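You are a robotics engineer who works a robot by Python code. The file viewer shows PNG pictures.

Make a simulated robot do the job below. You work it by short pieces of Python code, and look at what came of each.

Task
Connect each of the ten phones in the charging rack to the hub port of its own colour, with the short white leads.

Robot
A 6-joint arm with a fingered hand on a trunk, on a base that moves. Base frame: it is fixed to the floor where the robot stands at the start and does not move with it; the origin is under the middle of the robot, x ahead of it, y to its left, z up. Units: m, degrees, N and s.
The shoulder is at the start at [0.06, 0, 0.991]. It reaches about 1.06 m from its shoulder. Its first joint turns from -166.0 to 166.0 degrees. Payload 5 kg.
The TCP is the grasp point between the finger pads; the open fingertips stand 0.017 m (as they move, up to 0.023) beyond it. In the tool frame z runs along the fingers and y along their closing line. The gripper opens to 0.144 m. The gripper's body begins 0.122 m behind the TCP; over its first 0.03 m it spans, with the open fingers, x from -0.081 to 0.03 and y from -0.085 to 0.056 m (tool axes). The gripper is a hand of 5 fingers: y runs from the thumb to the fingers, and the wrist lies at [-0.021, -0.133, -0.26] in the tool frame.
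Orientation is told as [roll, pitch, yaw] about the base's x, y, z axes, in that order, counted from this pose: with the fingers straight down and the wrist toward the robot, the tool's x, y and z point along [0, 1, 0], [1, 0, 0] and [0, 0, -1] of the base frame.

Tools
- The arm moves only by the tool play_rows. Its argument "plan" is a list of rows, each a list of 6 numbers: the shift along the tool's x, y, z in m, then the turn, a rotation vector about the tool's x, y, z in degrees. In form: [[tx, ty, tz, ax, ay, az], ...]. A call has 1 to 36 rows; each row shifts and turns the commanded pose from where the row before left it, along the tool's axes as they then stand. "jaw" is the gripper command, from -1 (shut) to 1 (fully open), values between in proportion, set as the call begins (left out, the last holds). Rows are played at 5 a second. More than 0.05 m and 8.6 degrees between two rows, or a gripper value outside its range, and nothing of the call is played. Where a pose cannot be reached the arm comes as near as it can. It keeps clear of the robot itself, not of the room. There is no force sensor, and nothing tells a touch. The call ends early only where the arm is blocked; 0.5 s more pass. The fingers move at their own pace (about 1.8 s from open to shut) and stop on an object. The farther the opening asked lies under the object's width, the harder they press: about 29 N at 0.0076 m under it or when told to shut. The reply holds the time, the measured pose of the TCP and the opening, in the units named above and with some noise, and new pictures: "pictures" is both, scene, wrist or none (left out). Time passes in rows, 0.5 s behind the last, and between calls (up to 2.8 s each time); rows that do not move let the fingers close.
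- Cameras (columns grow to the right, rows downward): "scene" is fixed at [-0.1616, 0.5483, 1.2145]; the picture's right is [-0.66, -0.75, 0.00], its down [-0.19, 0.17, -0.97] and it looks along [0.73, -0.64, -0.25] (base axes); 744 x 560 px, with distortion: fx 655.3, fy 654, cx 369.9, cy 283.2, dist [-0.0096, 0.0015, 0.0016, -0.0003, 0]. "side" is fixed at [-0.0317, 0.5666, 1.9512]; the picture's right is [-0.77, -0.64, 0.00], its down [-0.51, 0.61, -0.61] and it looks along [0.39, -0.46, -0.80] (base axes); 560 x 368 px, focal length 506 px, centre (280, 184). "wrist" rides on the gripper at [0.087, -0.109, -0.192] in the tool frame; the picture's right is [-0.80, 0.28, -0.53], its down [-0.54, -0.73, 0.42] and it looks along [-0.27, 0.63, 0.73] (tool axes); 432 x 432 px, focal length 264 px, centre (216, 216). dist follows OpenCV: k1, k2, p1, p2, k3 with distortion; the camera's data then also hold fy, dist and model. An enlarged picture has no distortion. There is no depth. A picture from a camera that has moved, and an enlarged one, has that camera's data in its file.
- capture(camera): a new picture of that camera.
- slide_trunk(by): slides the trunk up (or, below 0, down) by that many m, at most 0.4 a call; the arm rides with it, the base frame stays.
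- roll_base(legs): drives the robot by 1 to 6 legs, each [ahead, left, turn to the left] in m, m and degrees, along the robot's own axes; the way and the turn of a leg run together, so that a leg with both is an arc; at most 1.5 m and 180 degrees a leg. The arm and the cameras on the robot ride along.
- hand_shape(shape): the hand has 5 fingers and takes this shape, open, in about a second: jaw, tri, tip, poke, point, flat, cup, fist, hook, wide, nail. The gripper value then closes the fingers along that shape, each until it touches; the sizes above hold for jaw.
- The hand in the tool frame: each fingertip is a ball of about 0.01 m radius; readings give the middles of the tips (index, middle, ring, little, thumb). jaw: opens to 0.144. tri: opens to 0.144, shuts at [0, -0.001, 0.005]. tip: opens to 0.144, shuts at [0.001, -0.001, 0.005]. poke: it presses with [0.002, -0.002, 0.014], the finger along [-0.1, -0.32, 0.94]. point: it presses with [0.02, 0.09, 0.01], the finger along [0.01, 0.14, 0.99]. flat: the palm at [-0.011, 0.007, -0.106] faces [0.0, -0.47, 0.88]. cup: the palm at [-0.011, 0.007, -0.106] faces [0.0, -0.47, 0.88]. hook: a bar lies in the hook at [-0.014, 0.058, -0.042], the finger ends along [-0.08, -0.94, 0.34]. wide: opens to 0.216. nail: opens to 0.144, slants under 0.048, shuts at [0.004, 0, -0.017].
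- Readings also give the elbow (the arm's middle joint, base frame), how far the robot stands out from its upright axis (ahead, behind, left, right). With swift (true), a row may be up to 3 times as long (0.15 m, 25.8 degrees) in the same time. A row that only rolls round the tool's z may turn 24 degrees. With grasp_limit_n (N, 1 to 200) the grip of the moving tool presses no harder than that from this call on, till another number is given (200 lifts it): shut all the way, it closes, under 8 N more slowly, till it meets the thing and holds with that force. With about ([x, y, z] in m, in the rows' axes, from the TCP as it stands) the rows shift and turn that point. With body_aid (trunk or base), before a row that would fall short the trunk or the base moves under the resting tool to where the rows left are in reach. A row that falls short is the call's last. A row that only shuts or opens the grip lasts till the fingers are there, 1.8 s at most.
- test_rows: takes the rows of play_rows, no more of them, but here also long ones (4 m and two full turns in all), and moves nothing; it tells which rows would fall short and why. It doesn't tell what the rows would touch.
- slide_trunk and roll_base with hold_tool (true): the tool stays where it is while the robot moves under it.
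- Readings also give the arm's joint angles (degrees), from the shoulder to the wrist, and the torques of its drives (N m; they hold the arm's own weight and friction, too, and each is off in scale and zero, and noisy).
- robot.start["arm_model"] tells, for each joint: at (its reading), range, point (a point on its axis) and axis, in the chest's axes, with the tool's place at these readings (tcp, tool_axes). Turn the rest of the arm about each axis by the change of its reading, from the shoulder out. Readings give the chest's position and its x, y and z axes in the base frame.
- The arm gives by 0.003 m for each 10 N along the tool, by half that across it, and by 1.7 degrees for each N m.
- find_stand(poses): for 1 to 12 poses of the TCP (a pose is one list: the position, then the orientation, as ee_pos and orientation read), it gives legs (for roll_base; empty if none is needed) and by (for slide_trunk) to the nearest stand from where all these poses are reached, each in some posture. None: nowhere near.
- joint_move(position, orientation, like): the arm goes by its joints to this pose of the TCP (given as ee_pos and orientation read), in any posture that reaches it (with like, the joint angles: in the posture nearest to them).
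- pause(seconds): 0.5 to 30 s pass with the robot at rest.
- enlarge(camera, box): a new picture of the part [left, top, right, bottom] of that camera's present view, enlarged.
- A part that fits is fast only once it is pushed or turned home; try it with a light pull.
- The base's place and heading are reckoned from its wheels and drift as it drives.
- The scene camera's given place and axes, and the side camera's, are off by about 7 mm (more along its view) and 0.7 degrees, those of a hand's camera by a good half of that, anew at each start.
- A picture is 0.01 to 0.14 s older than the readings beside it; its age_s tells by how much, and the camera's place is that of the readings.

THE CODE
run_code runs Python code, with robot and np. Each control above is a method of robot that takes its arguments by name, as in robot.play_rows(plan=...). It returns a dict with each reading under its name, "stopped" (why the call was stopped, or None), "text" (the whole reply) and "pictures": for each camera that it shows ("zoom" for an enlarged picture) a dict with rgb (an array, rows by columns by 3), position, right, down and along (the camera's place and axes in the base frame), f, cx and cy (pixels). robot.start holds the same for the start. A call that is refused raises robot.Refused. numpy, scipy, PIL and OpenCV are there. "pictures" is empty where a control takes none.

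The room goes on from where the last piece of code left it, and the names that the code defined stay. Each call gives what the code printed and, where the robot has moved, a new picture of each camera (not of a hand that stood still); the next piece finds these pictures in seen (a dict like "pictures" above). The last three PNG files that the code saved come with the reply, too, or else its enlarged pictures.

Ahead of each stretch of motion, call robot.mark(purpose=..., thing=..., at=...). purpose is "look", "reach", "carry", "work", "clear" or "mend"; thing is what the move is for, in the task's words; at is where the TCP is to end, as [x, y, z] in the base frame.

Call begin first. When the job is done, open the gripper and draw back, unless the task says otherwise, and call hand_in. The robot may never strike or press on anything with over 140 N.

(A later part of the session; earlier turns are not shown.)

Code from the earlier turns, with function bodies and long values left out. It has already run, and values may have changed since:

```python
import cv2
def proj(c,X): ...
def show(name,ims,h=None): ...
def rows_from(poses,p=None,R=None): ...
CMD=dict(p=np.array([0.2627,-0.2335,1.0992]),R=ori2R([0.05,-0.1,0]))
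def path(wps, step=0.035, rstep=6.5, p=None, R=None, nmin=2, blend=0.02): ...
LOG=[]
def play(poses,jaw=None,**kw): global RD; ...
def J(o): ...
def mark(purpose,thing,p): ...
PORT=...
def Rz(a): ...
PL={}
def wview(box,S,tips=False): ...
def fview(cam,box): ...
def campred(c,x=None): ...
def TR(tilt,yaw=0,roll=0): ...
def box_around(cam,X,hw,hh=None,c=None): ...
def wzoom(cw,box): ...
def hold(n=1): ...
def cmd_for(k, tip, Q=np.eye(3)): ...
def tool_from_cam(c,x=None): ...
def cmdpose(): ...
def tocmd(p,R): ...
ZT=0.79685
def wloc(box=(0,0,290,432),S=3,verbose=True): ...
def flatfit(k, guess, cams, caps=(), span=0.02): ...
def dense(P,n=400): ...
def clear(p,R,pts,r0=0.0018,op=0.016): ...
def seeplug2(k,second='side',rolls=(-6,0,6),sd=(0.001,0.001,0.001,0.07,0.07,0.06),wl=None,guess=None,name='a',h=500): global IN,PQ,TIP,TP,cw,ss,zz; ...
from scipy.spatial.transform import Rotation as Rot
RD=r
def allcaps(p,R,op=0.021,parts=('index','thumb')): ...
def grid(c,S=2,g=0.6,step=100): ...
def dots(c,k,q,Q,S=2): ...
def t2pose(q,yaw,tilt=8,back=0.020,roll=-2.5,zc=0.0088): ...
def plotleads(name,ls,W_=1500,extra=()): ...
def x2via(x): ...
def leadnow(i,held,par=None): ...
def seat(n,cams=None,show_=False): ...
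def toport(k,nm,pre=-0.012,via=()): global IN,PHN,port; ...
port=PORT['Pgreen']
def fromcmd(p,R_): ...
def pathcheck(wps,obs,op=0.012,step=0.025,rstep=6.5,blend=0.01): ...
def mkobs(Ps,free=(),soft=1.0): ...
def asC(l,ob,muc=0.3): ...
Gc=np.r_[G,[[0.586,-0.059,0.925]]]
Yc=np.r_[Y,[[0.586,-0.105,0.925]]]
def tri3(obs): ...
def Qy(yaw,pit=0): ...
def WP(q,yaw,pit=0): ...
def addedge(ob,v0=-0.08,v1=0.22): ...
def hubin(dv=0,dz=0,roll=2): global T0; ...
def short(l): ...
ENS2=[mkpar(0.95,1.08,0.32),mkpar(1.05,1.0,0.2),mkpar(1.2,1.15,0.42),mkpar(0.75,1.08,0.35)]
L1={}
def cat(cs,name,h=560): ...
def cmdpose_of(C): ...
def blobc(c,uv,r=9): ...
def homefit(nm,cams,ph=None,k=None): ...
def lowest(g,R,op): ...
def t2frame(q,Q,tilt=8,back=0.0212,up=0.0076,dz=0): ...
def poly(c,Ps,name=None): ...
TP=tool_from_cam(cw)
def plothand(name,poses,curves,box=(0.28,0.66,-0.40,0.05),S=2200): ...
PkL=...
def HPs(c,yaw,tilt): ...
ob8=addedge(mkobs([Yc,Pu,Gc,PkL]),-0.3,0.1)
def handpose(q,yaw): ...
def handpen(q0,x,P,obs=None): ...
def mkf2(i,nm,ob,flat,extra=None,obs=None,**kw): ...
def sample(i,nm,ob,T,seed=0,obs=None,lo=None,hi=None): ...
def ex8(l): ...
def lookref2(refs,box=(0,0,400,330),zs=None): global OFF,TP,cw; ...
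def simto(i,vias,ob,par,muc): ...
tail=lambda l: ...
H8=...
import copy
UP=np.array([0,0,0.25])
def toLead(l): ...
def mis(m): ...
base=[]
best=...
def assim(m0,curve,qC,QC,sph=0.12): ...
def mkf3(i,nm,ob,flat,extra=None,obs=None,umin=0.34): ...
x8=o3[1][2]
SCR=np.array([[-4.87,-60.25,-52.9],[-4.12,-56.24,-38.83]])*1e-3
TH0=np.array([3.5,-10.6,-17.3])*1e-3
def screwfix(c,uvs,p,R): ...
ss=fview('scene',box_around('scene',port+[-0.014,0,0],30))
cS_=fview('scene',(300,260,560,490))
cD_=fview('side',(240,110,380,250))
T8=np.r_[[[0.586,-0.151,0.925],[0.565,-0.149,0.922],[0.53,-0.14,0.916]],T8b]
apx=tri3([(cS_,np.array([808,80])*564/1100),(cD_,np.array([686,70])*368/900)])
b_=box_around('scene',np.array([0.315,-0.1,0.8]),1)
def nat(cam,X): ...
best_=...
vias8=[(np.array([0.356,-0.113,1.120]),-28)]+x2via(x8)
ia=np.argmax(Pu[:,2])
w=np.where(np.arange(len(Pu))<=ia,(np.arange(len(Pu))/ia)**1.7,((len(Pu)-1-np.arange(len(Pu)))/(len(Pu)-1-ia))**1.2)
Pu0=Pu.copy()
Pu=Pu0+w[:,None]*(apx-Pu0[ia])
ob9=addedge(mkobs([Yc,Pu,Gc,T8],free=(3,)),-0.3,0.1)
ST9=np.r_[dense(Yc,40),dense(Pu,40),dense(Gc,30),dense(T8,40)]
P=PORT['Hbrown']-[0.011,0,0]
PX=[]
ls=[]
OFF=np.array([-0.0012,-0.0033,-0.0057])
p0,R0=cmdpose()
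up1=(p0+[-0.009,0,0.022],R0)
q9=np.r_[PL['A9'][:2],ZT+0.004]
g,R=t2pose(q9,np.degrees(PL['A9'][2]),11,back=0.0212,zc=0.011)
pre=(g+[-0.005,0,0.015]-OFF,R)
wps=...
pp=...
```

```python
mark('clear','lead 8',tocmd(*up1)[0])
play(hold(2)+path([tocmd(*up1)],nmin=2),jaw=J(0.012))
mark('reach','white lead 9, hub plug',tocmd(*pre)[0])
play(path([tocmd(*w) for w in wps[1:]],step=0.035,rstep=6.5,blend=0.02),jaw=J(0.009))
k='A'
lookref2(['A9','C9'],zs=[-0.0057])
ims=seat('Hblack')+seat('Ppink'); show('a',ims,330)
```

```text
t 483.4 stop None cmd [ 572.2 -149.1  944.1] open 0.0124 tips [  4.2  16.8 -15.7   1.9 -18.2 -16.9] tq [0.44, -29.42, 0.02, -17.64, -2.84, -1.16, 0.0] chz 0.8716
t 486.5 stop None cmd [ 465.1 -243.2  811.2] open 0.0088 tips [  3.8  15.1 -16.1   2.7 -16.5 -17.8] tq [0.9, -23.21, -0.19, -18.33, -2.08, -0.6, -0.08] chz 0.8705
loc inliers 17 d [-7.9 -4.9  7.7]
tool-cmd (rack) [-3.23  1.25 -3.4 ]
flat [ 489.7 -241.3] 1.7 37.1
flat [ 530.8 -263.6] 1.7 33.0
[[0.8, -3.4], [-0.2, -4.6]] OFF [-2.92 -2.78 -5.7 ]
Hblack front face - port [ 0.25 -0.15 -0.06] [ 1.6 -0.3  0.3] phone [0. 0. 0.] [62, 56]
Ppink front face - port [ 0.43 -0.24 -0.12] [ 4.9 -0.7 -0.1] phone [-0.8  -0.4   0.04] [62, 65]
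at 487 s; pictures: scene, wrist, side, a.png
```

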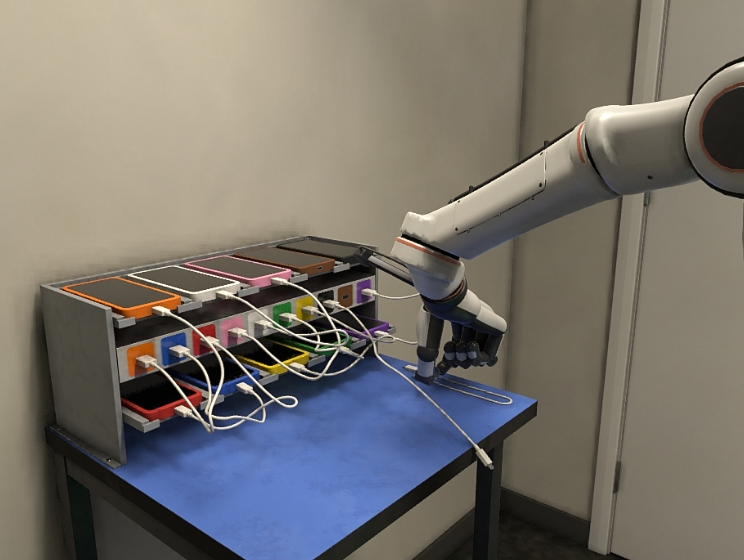

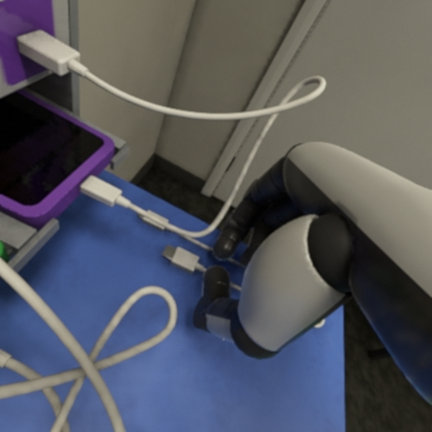

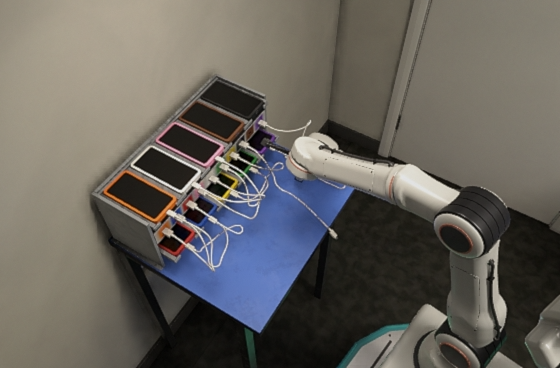

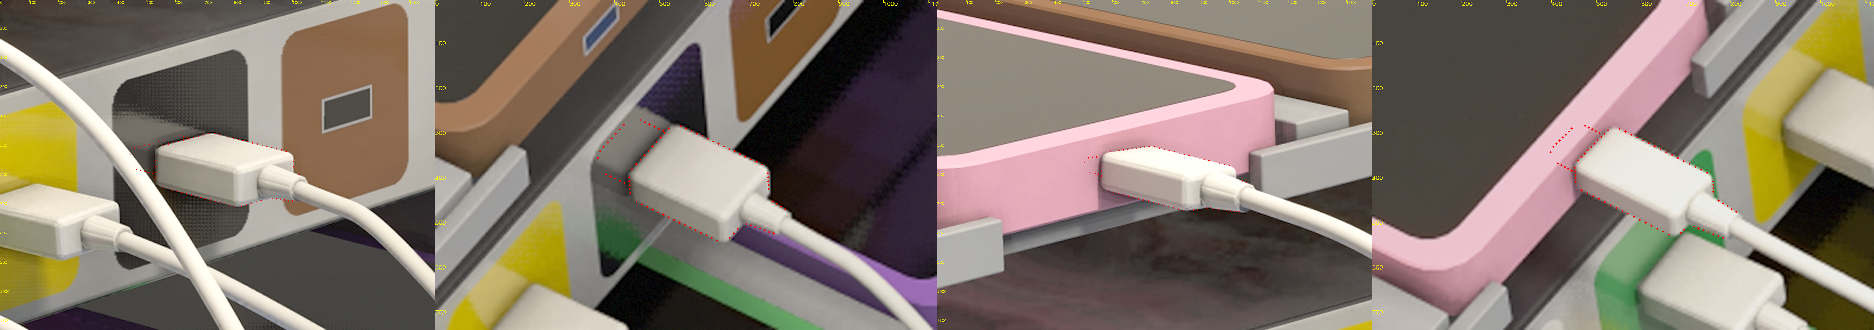

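```python
print(np.array(RD['ee_pos'])-CMD['p'])
c_=wview((100,150,290,340),3); cw=dict(c_); l_=campred(c_); cw.update(p=l_['p'],R=l_['R']); p,R_=tool_from_cam(cw); o=p-cmdpose()[0]; print('reading-cmd',o*1e3,np.degrees(Rot.from_matrix(R_@cmdpose()[1].T).as_rotvec()))
z=wzoom(cw,box_around('wrist',q9,40)); zc=wzoom(cw,box_around('wrist',np.r_[PL['C9'][:2],ZT],40))
for z_ in (-0.0047,-0.0057,-0.0067):
    dz=np.array([0,0,z_-o[2]]); x_=flatfit('A',PL['A9'],[dict(z,p=z['p']+dz)],allcaps(p+dz,R_,0.009),span=0.004); xc=flatfit('C',PL['C9'],[dict(zc,p=zc['p']+dz)],allcaps(p+dz,R_,0.009),span=0.004)
    print(z_,np.round((o[:2]+PL['A9'][:2]-x_[:2])*1e3,2),np.round((o[:2]+PL['C9'][:2]-xc[:2])*1e3,2))
show('a',[dots(dict(z,p=z['p']+dz),'A',np.r_[x_[:2],ZT+0.004],Rz(x_[2])),fview('scene',box_around('scene',q9+[-0.015,0,0.012],34))],560)
```

```text
[-0.0007 -0.0013 -0.0082]
reading-cmd [-1.0872 -1.9959 -5.3797] [ 0.4493 -0.2667  0.0145]
flat [ 491.8 -245.7] 0.5 37.4
flat [ 532.4 -269.5] 0.9 32.3
-0.0047 [-2.41 -0.96] [-2.82 -0.7 ]
flat [ 491.9 -245.2] 0.2 37.4
flat [ 532.3 -268.9] 0.7 32.3
-0.0057 [-2.49 -1.5 ] [-2.73 -1.35]
flat [ 491.9 -244.7] 0.3 37.5
flat [ 532.1 -268.2] 0.8 32.1
-0.0067 [-2.51 -1.97] [-2.61 -2.01]
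at 487 s; pictures: a.png
```

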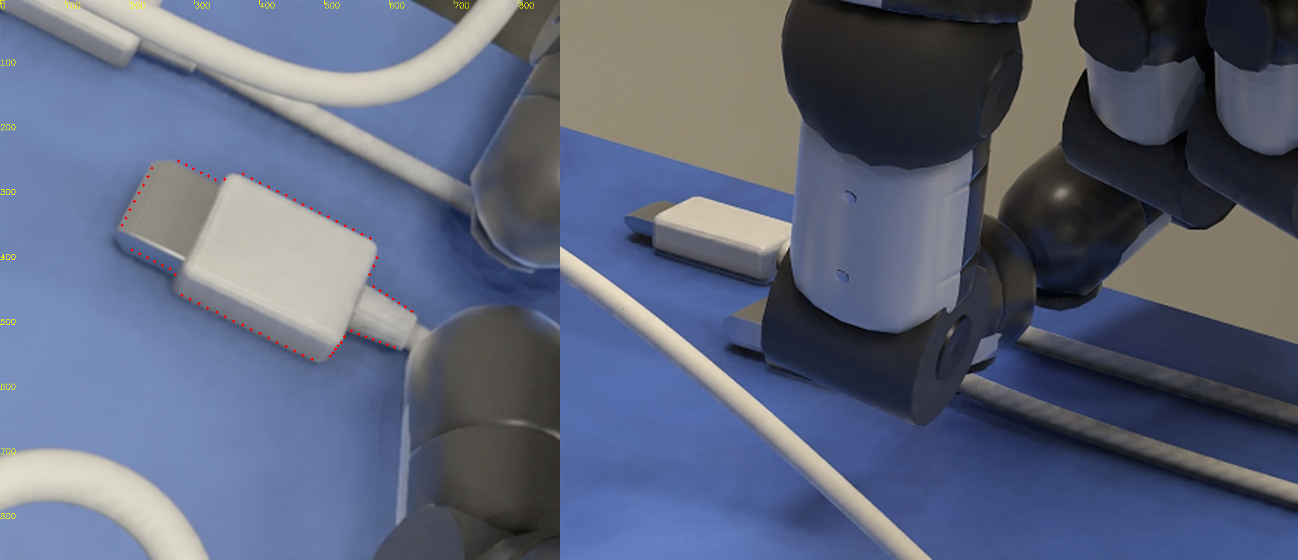

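```python
OFF=np.array([-0.0021,-0.0018,-0.0049])
t=tocmd(g-OFF,R); mark('reach','white lead 9, hub plug',t[0])
play(path([tocmd(g-OFF+[0,0,0.008],R),t],nmin=4,blend=0.004))
zz=wview((130,190,290,330),4)
play(hold(2),jaw=-1,grasp_limit_n=10)
zz2=wview((130,190,290,330),4); ss2=fview('scene',box_around('scene',q9+[-0.015,0,0.008],36))
show('a',[zz,zz2,ss2],460)
```

```text
t 487.7 stop None cmd [ 471.  -244.7  795.4] open 0.0087 tips [  3.8  15.1 -16.1   2.7 -16.5 -17.8] tq [1.79, -23.46, -0.31, -16.92, -1.97, -0.44, 0.05] chz 0.8706
t 489.0 stop None cmd [ 471.  -244.7  795.4] open 0.0 tips [  4.5   9.3 -15.1   3.5  -9.5 -18. ] tq [0.48, -21.82, 0.1, -16.21, -1.72, -0.4, -0.05] chz 0.8705
at 489 s; pictures: scene, wrist, side, a.png
```

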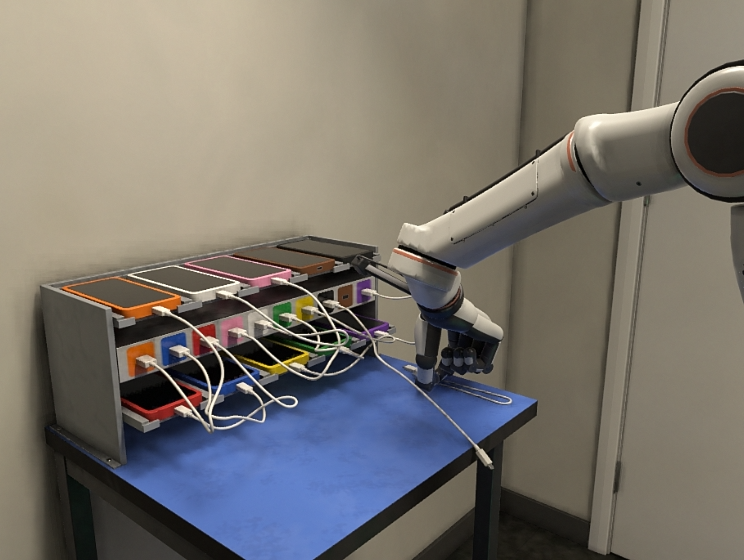

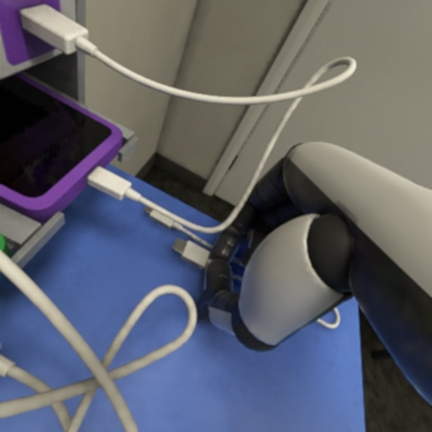

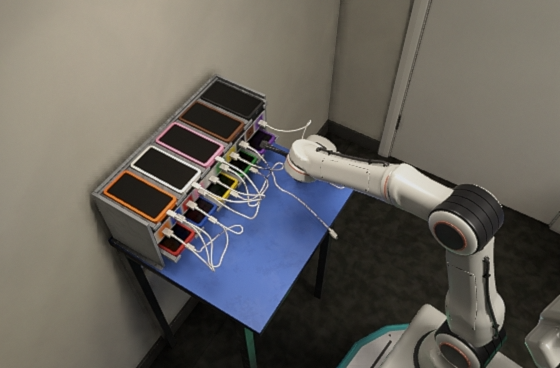

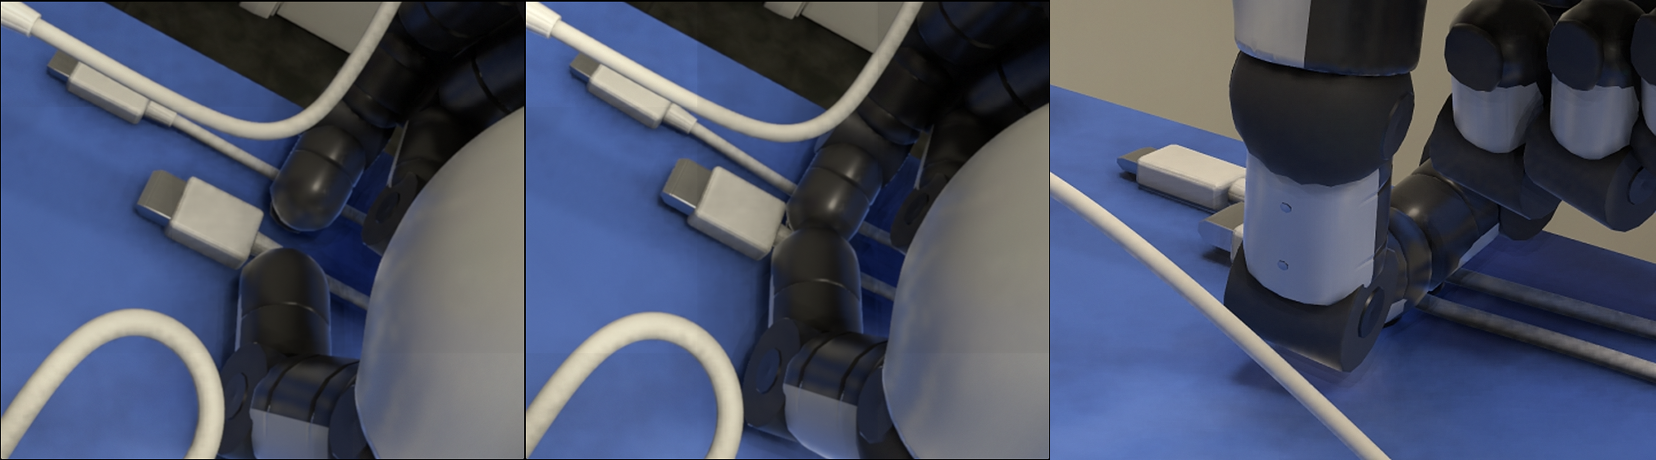

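```python
IN=(np.array([0.0248,-0.0002,-0.005]),TR(15).T@Rot.from_euler('y',-9.5,degrees=True).as_matrix()); OFF=np.array([-0.002,-0.003,-0.0058])
p0,R0=cmdpose()
wps=[(p0+[-0.008,0,0.021],R0),WP(np.array([0.43,-0.227,0.88]),0),WP(np.array([0.352,-0.215,1.076]),-40)]
pp=path([tocmd(*w) for w in wps],step=0.016,rstep=5,blend=0.008)
t=robot.test_rows(plan=rows_from(pp))['text'][:160]; print(len(pp),t)
mn=min(min(clear(*[a+b for a,b in zip(fromcmd(*P_),(OFF,0))],ST9,op=0).values()) for P_ in pp); print(mn)
if t.startswith('every') and mn>0:
    mark('carry','lead 9 to the brown hub port',tocmd(*wps[-1])[0])
    play(pp)
    cS_=fview('scene',(400,220,580,500)); cD_=fview('side',(300,110,390,250))
    show('a',[grid(cS_)],1100); show('b',[grid(cD_)],736)
```

```text
21 every row is in reach
fingertips at the last pose, as now bent (base frame): [[0.352, -0.161, 1.085], [0.34, -0.137, 1.14], [0.322, -0.121, 1.149], [0.308, -0.1
8.6
t 493.7 stop None cmd [ 335.3 -196.6 1074.4] open 0.0 tips [  5.2   7.7 -14.    2.9  -8.8 -17.2] tq [1.11, -20.11, 0.33, -16.39, -2.21, -1.47, 0.11] chz 0.8705
at 494 s; pictures: scene, wrist, side, a.png, b.png
```

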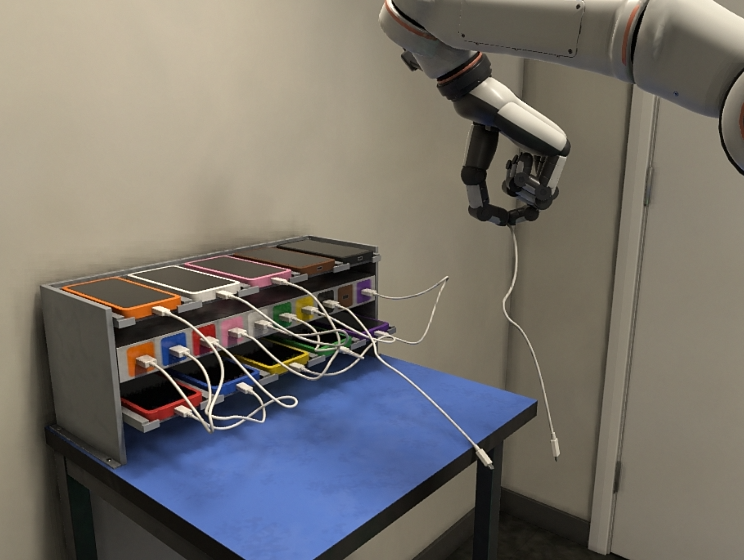

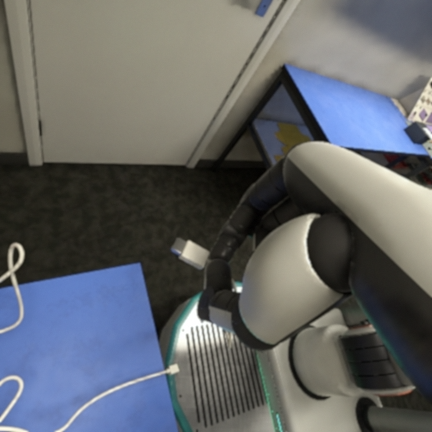

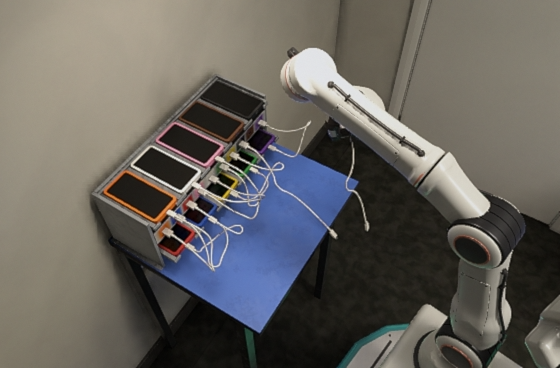

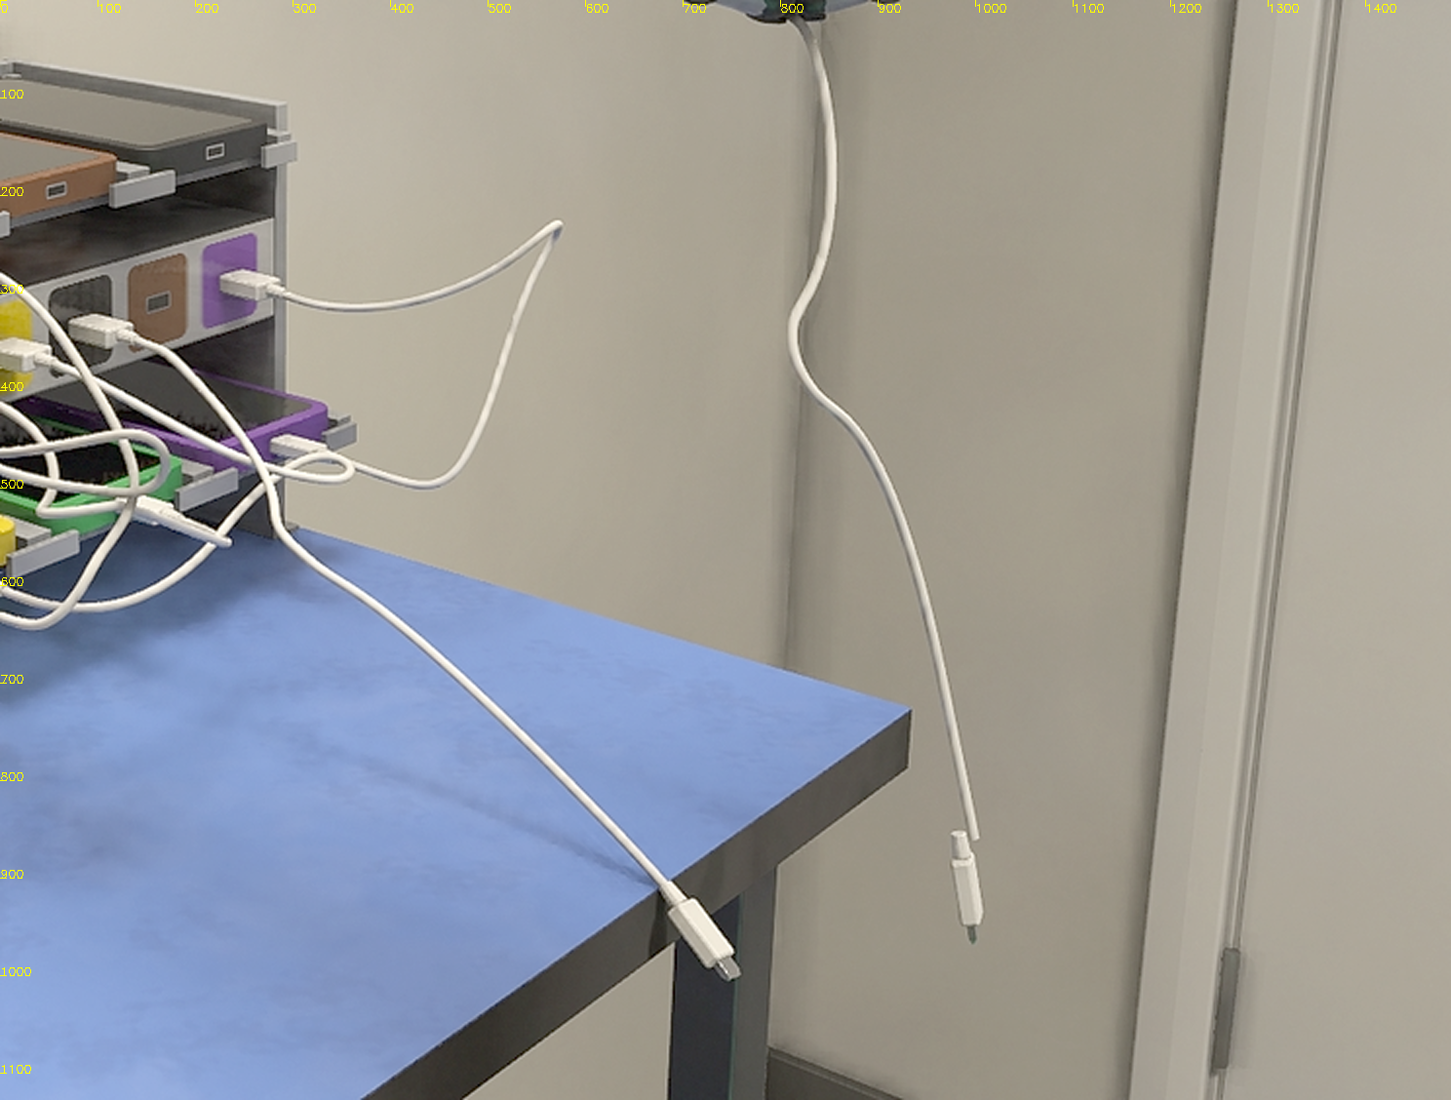

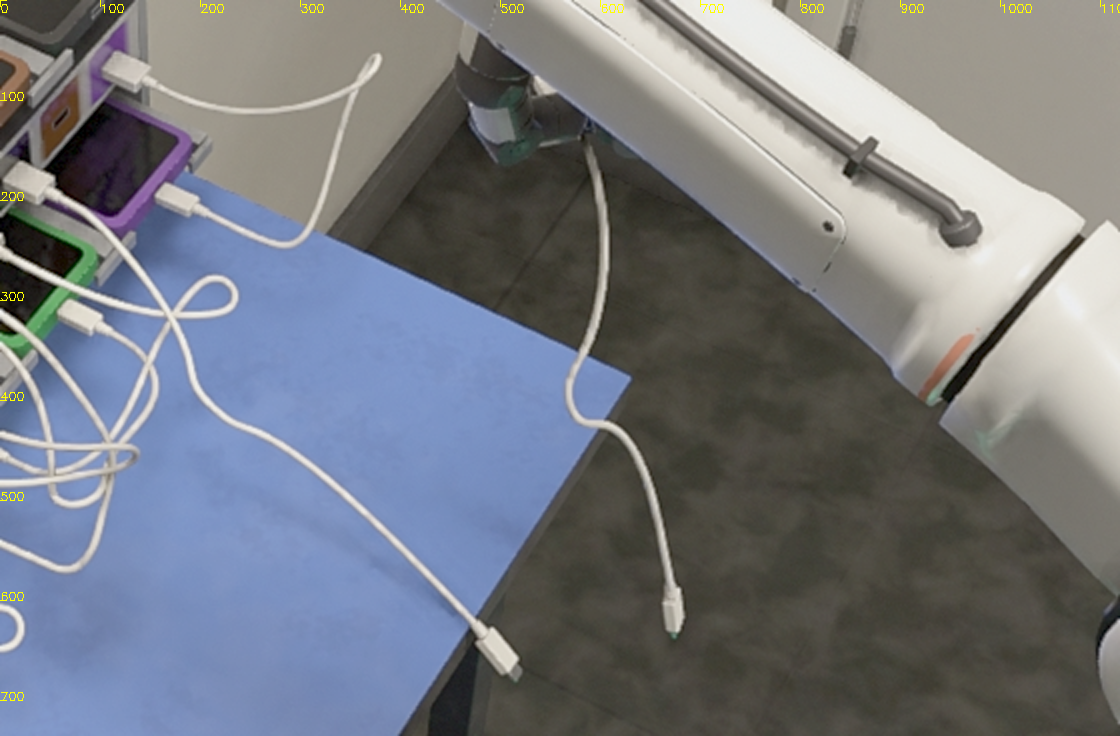

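```python
cS_=fview('scene',(420,210,600,490)); cD_=fview('side',(300,110,390,250))
show('a',[grid(cS_)],1100); show('b',[grid(cD_)],736)
```

```text
at 497 s; pictures: a.png, b.png
```

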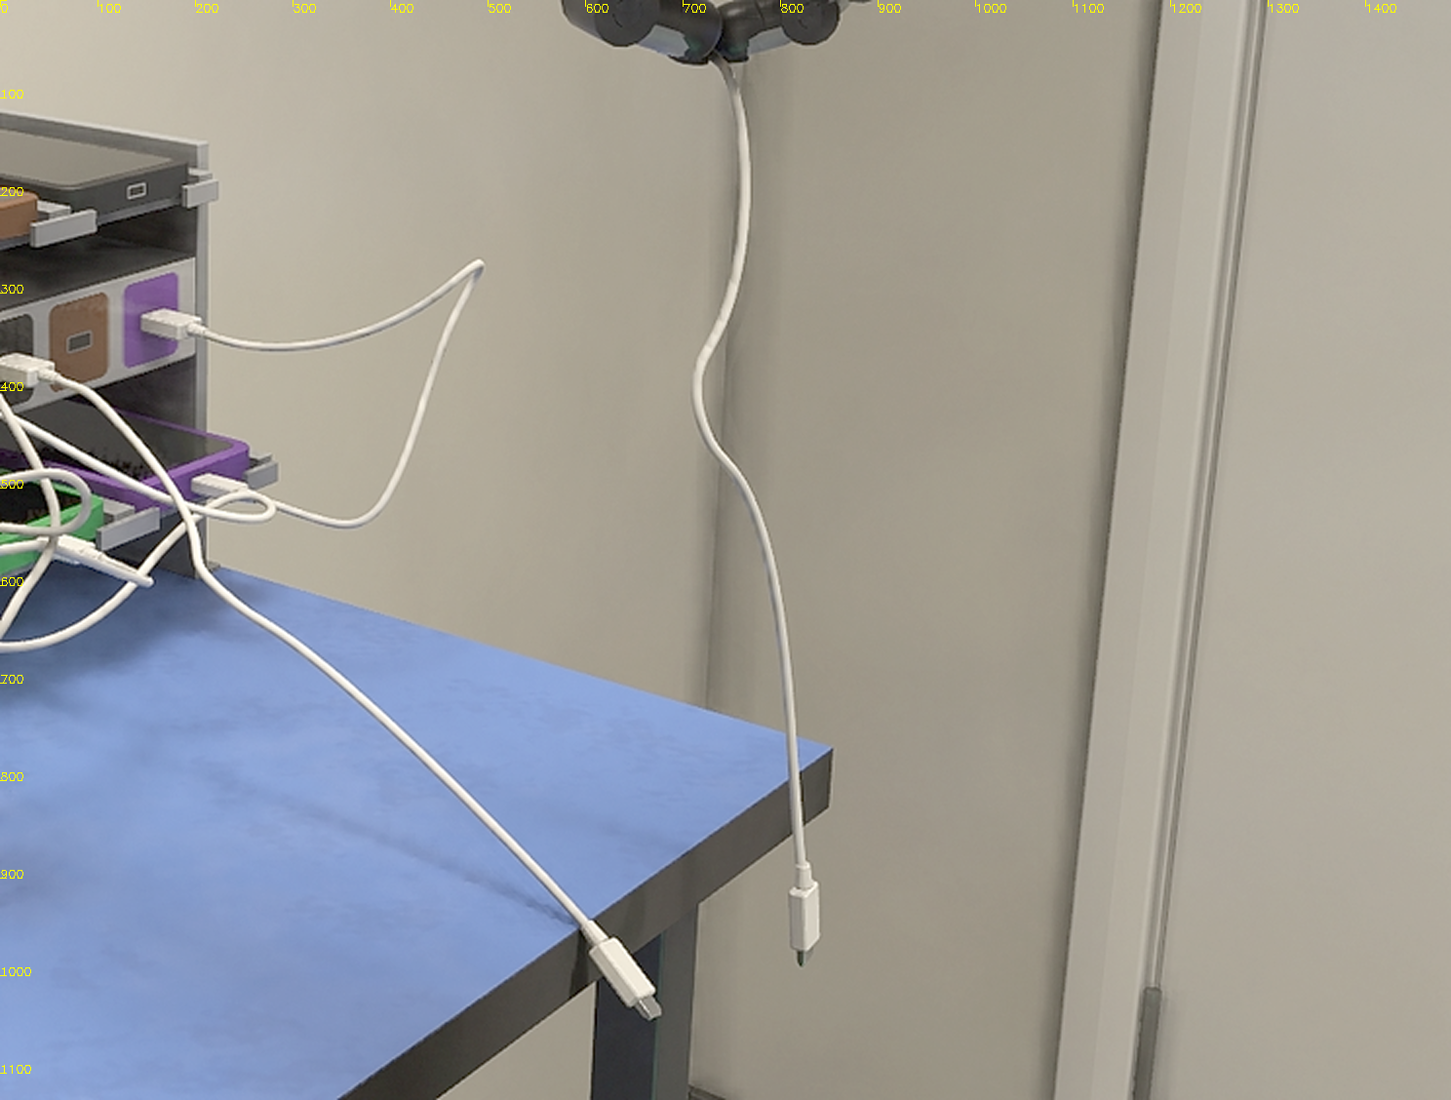

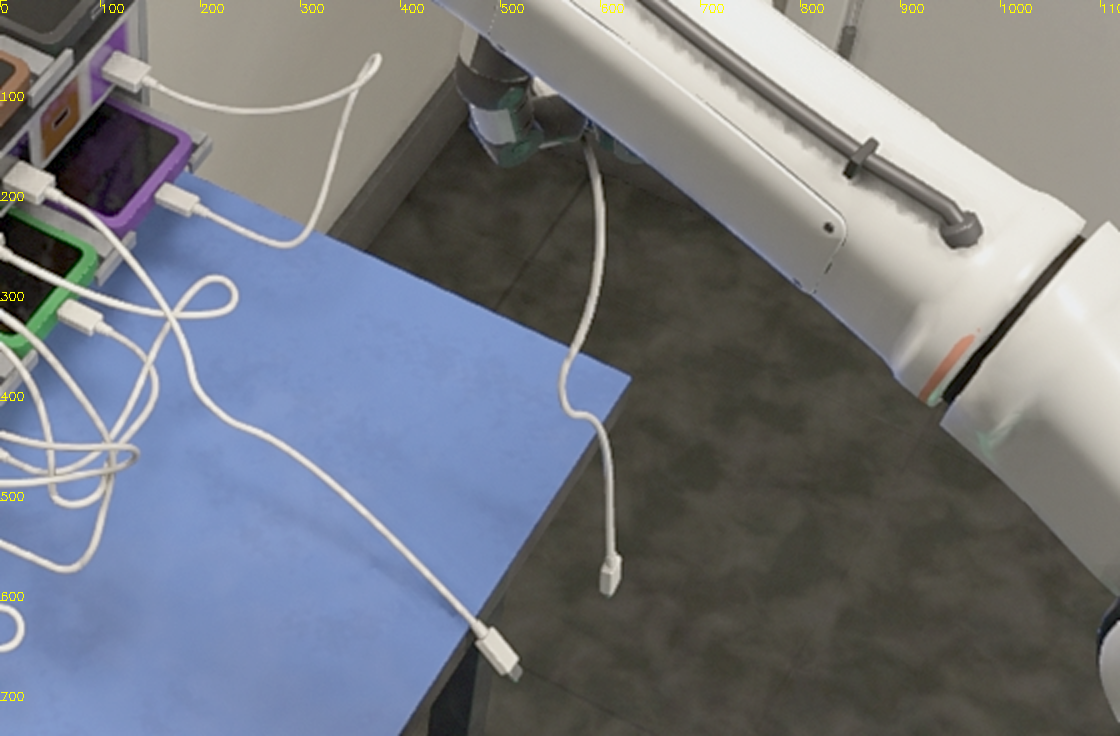

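```python
wps=[WP(np.array([0.41,-0.23,1.035]),-24),WP(np.array([0.53,-0.178,0.975]),18)]
pp=pathcheck(wps,{'t8':dense(T8),'pu':dense(Pu)},op=0.0,step=0.016,rstep=5,blend=0.02)
t=robot.test_rows(plan=rows_from(pp))['text'][:60]; print(len(pp),t)
mn=min(min(clear(*[a+b for a,b in zip(fromcmd(*P_),(OFF,0))],ST9,op=0).values()) for P_ in pp); print(mn)
if t.startswith('every') and mn>8:
    mark('carry','lead 9 to the brown hub port',tocmd(*wps[-1])[0])
    play(pp)
    seeplug2(k,'scene',wl=wloc((0,0,380,330)),sd=(0.001,0.001,0.0015,0.1,0.1,0.06))
    ssv,TPv=ss,TP
```

```text
[ 335 -203 1060] -38 t8 thu 227 | pu thu 184 rack 249.5 cam [ 458 -160 1263]
[ 344 -206 1054] -36 t8 thu 218 | pu thu 173 rack 240.7 cam [ 464 -158 1257]
[ 354 -210 1046] -33 t8 thu 207 | pu thu 160 rack 229.8 cam [ 472 -156 1249]
[ 367 -215 1037] -29 t8 thu 195 | pu ind 144 rack 217.4 cam [ 481 -153 1240]
[ 380 -218 1027] -25 t8 thu 181 | pu ind 127 rack 203.8 cam [ 490 -149 1230]
[ 396 -218 1018] -20 t8 thu 166 | pu ind 110 rack 190.0 cam [ 498 -138 1221]
[ 412 -213 1010] -14 t8 thu 151 | pu ind 94 rack 175.9 cam [ 506 -124 1213]
[ 429 -209 1001] -8 t8 thu 136 | pu ind 80 rack 161.9 cam [ 513 -110 1205]
[ 445 -204  993] -2 t8 thu 121 | pu ind 67 rack 146.5 cam [ 519  -97 1196]
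[ 461 -200  986] 3 t8 thu 107 | pu ind 58 rack 128.5 cam [ 524  -86 1189]
[ 474 -196  979] 8 t8 thu 94 | pu ind 54 rack 110.5 cam [ 528  -77 1182]
[ 486 -192  973] 12 t8 thu 82 | pu ind 53 rack 94.5 cam [ 531  -70 1176]
[ 496 -189  968] 16 t8 thu 73 | pu mid 53 rack 82.1 cam [ 533  -65 1171]
[ 503 -187  965] 18 t8 thu 67 | pu mid 52 rack 73.7 cam [ 535  -62 1168]
14 every row is in reach
fingertips at the last pose, as now be
51.8
t 501.8 stop None cmd [ 509.  -182.7  973.4] open 0.0 tips [  5.2   7.7 -14.    2.9  -8.8 -17.2] tq [1.0, -24.41, -0.2, -19.59, -2.11, -1.58, 0.1] chz 0.8705
loc inliers 106 d [-1.2 -1.5  0.9]
   [ 528.88 -178.8   975.96] [ 0.7  0.9 17.2] 35.3 -0.19
   [ 528.86 -178.79  975.91] [ 0.6  1.  17. ] 35.2 -0.19
   [ 528.78 -178.77  975.94] [ 0.6  0.8 16.9] 35.0 -0.26
  ref [ 528.59 -178.74  976.03] [ 0.3  1.1 16.5] du -0.54 n [67, 57] med 0.21 sd [0.06 0.03 0.04 0.25 0.11 0.14]
in hand [25.01  1.23 -5.58] [ 0.3 -7.9 -1.4] tip [ 547.52 -173.14  975.64] tool-cmd [-3.96 -2.33 -5.56]
balls in plug frame [-20.5  -7.    5.9] [-23.6   9.5   8.8]
at 502 s; pictures: scene, wrist, side, a.png
```

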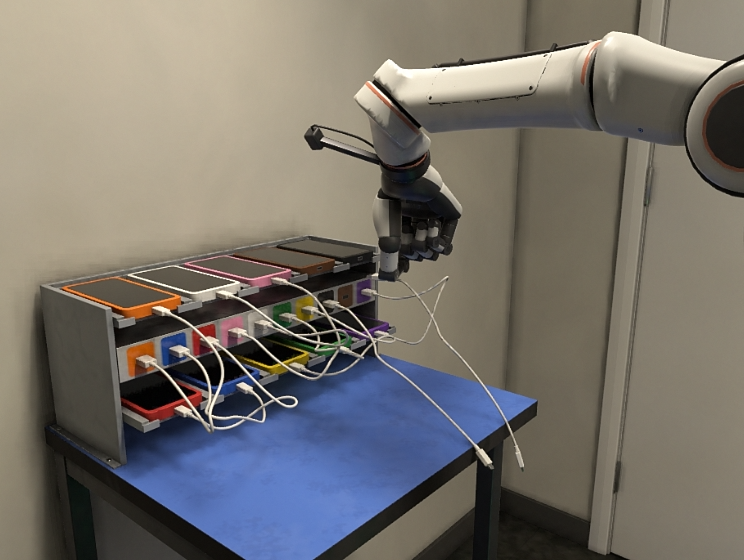

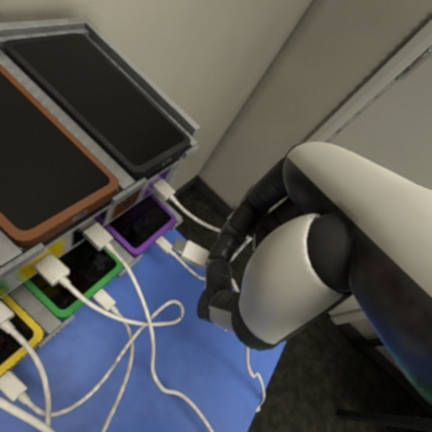

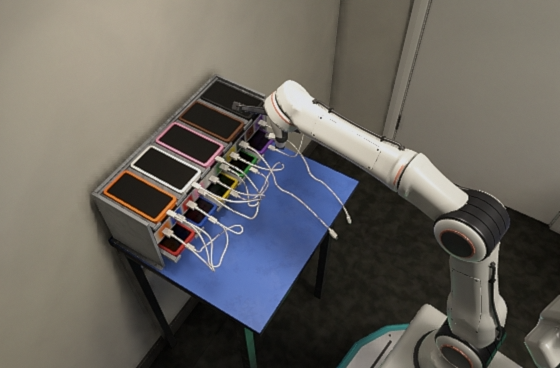

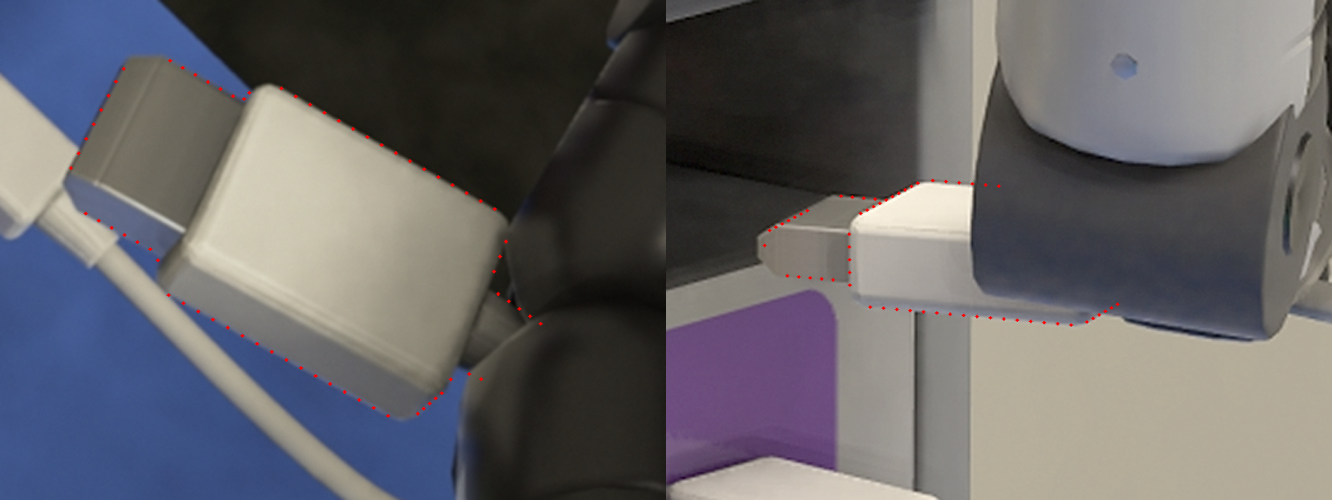

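```python
def screwview(p,R,name='b'):
    th=np.array(RD['fingertips'])[4]-TH0; X=p+(SCR+th*np.array([[0.75],[0.9]]))@R.T
    c=fview('scene',box_around('scene',X.mean(0),14)); uv=proj(c,X); im=c['rgb'].copy(); out=[]
    G=cv2.GaussianBlur(im.astype(np.float32),(0,0),3); B=cv2.medianBlur(im,91).astype(np.float32); D=np.linalg.norm(G-B,axis=2)
    sc=np.linalg.norm(X[0]-c['p'])/c['f']; r=int(0.0035/sc); rr=int(0.0011/sc)
    K=np.zeros((2*rr+1,2*rr+1),np.float32); cv2.circle(K,(rr,rr),rr,1,-1); Dc=cv2.filter2D(np.minimum(D,25),-1,K)
    for u in uv:
        x,y=int(u[0]),int(u[1]); pa=Dc[max(y-r,0):y+r,max(x-r,0):x+r]; j=np.unravel_index(pa.argmax(),pa.shape); o=np.array([max(x-r,0)+j[1],max(y-r,0)+j[0]],float); out.append(o)
        cv2.drawMarker(im,(x,y),(255,0,0),cv2.MARKER_CROSS,14,1); cv2.circle(im,(int(o[0]),int(o[1])),rr+6,(0,255,0),1)
    print('screws right/down mm',np.round((np.array(out)-uv)*sc*1e3,2).tolist()); return im
i1=screwview(*TP)
pe=PORT['Hbrown']; OFF=TP[0]-cmdpose()[0]
via=cmd_for(k,pe+[-0.032,0.002,0.012],Qy(3,0))
_=pathcheck([fromcmd(*via),fromcmd(*cmd_for(k,pe+[-0.016,0,0]))],{'t8':dense(T8),'pu':dense(Pu)},op=0.0,step=0.022,rstep=6.3)
mark('carry','lead 9 to the brown hub port',cmd_for(k,pe+[-0.016,0,0])[0])
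toport(k,'Hbrown',-0.016,via=[via])
i2=screwview(*TP); show('b',[i1,i2],560)
print(np.array(RD['ee_pos'])-CMD['p'],np.array(LOG[-2][1]['ee_pos'])-LOG[-2][0]['p'])
```

```text
screws right/down mm [[-0.96, -0.63], [-0.94, -0.75]]
[ 509 -190  954] 14 t8 thu 56 | pu mid 42 rack 68.3 cam [ 547  -67 1157]
[ 522 -196  936] 9 t8 thu 37 | pu mid 29 rack 59.3 cam [ 570  -77 1140]
[ 536 -200  919] 4 t8 thu 17 | pu ind 17 rack 49.6 cam [ 593  -86 1123]
[ 547 -200  911] 1 t8 thu 6 | pu ind 10 rack 40.6 cam [ 609  -88 1115]
t 503.1 stop None cmd [ 560.1 -194.4  921.7] open 0.0 tips [  6.    7.3 -15.2   4.1  -9.3 -16.9] tq [1.11, -29.86, -0.48, -18.33, -2.39, -1.22, -0.02] chz 0.8705
loc inliers 52 d [-0.9 -1.   0.2]
slide 0.12 side 0.24 pivot -1.6 roll 3.6 n 44 med 0.24 n dir [ 0.01 -0.87  0.5 ] tip [ 600.52 -196.43  925.72] [3.6 0.5 2. ] tool-cmd [-3.55 -2.59 -4.35]
tip-port [-15.38   0.98   0.72] in hand [25.11  0.98 -5.43] [ 3.6 -7.2 -0. ] [-0.5, 25.3, 0.0, 69.9, -62.9, 88.7, 64.0]
screws right/down mm [[0.68, -0.55], [-3.58, 2.73]]
[-0.002  -0.0033 -0.0057] [-0.0028 -0.0032 -0.0059]
at 504 s; pictures: scene, wrist, side, a.png, b.png
```

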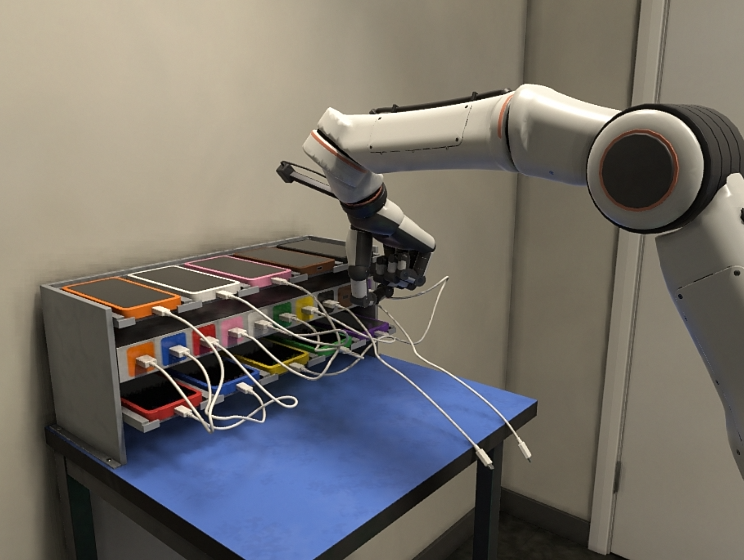

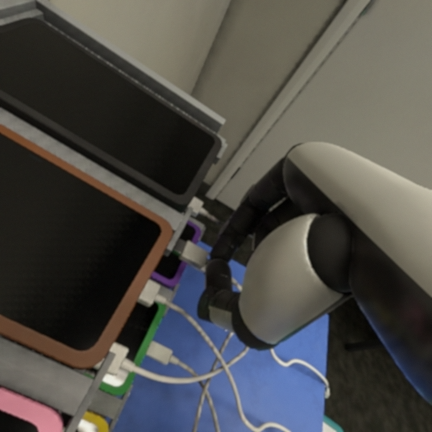

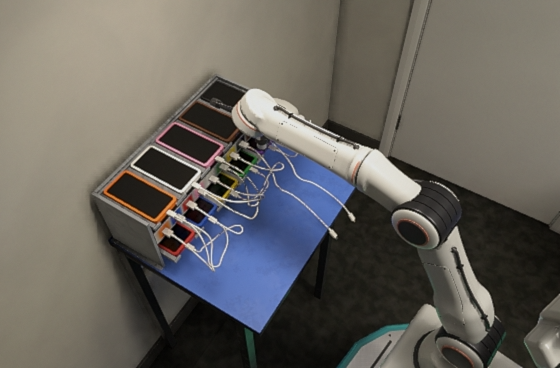

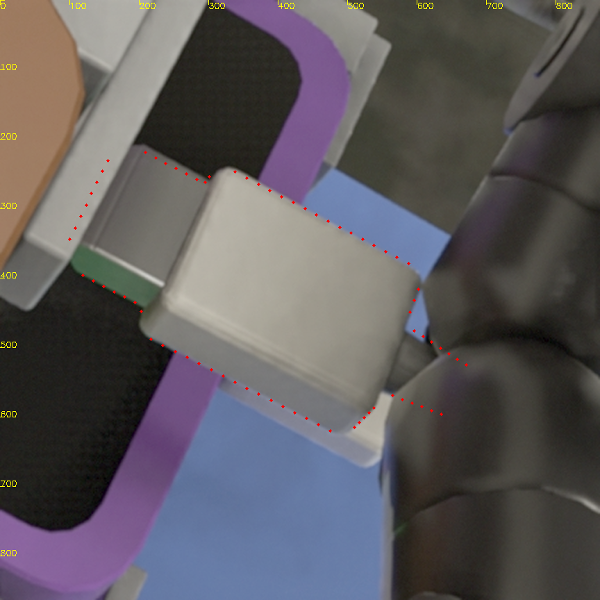

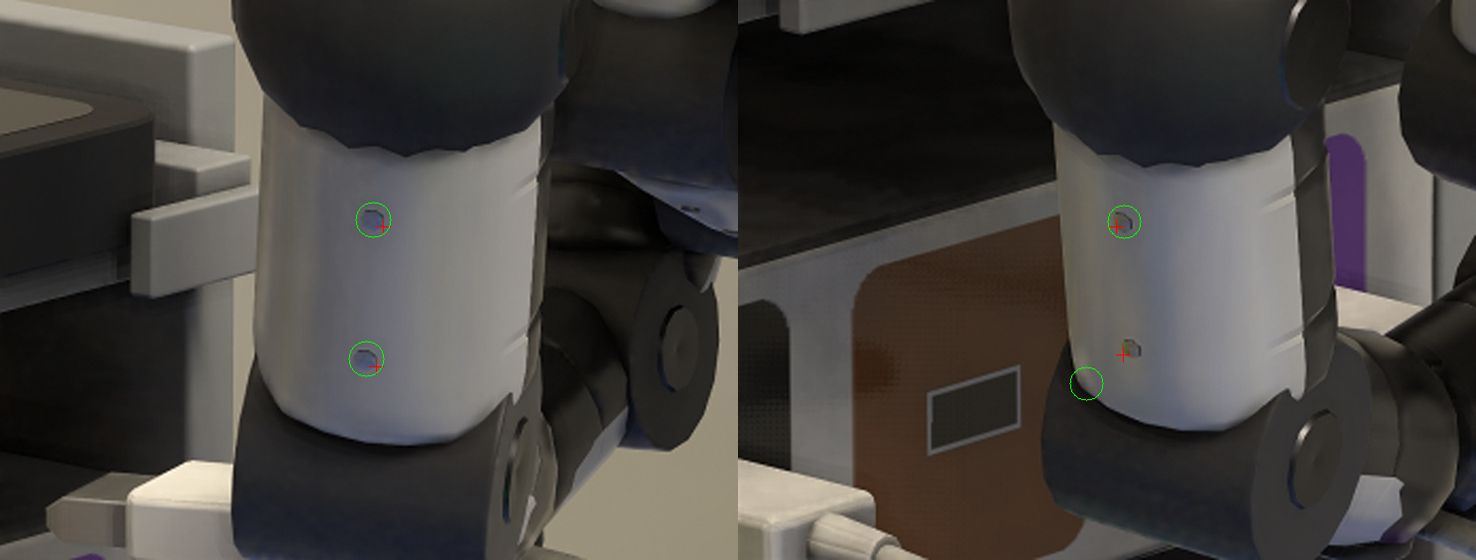

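```python
mark('work','lead 9 into the brown hub port',cmd_for(k,port+[0.009,0,0])[0])
hubin(0.0002,0.0,roll=2.5)
```

```text
t 505.8 stop None cmd [ 579.6 -193.8  920.5] open 0.0 tips [  4.9   8.1 -15.1   2.9  -8.9 -17.2] tq [0.1, -30.72, -0.48, -18.96, -2.36, -2.04, 0.3] chz 0.8705
loc inliers 48 d [-2.3 -0.8  0.7]
tool-cmd [-3.78 -2.28 -4.44] tip-port (rigid) [3.81 0.51 0.02] F 4.2
t 506.9 stop None cmd [ 585.7 -193.7  920.5] open 0.0 tips [  4.7   9.1 -15.5   2.4  -8.7 -17.4] tq [-1.71, -30.06, 0.14, -21.03, -2.11, -2.87, 0.37] chz 0.8705
loc inliers 30 d [-4.9 -0.5  1.3]
tool-cmd [-3.35 -2.71 -6.32] tip-port (rigid) [10.08 -0.03 -1.02] F 9.5
t 508.2 stop None cmd [ 592.5 -193.7  920.5] open 0.0 tips [  4.7   9.1 -15.5   0.8  -9.3 -17.2] tq [-2.64, -30.05, -0.21, -22.5, -2.23, -4.28, 0.71] chz 0.8696
loc inliers 39 d [ 2.3 -0.3 -0.3]
tool-cmd [-10.89  -2.92  -1.76] tip-port (rigid) [ 9.86 -0.3   0.99] F 16.9
at 508 s; pictures: scene, wrist, side, a.png
```

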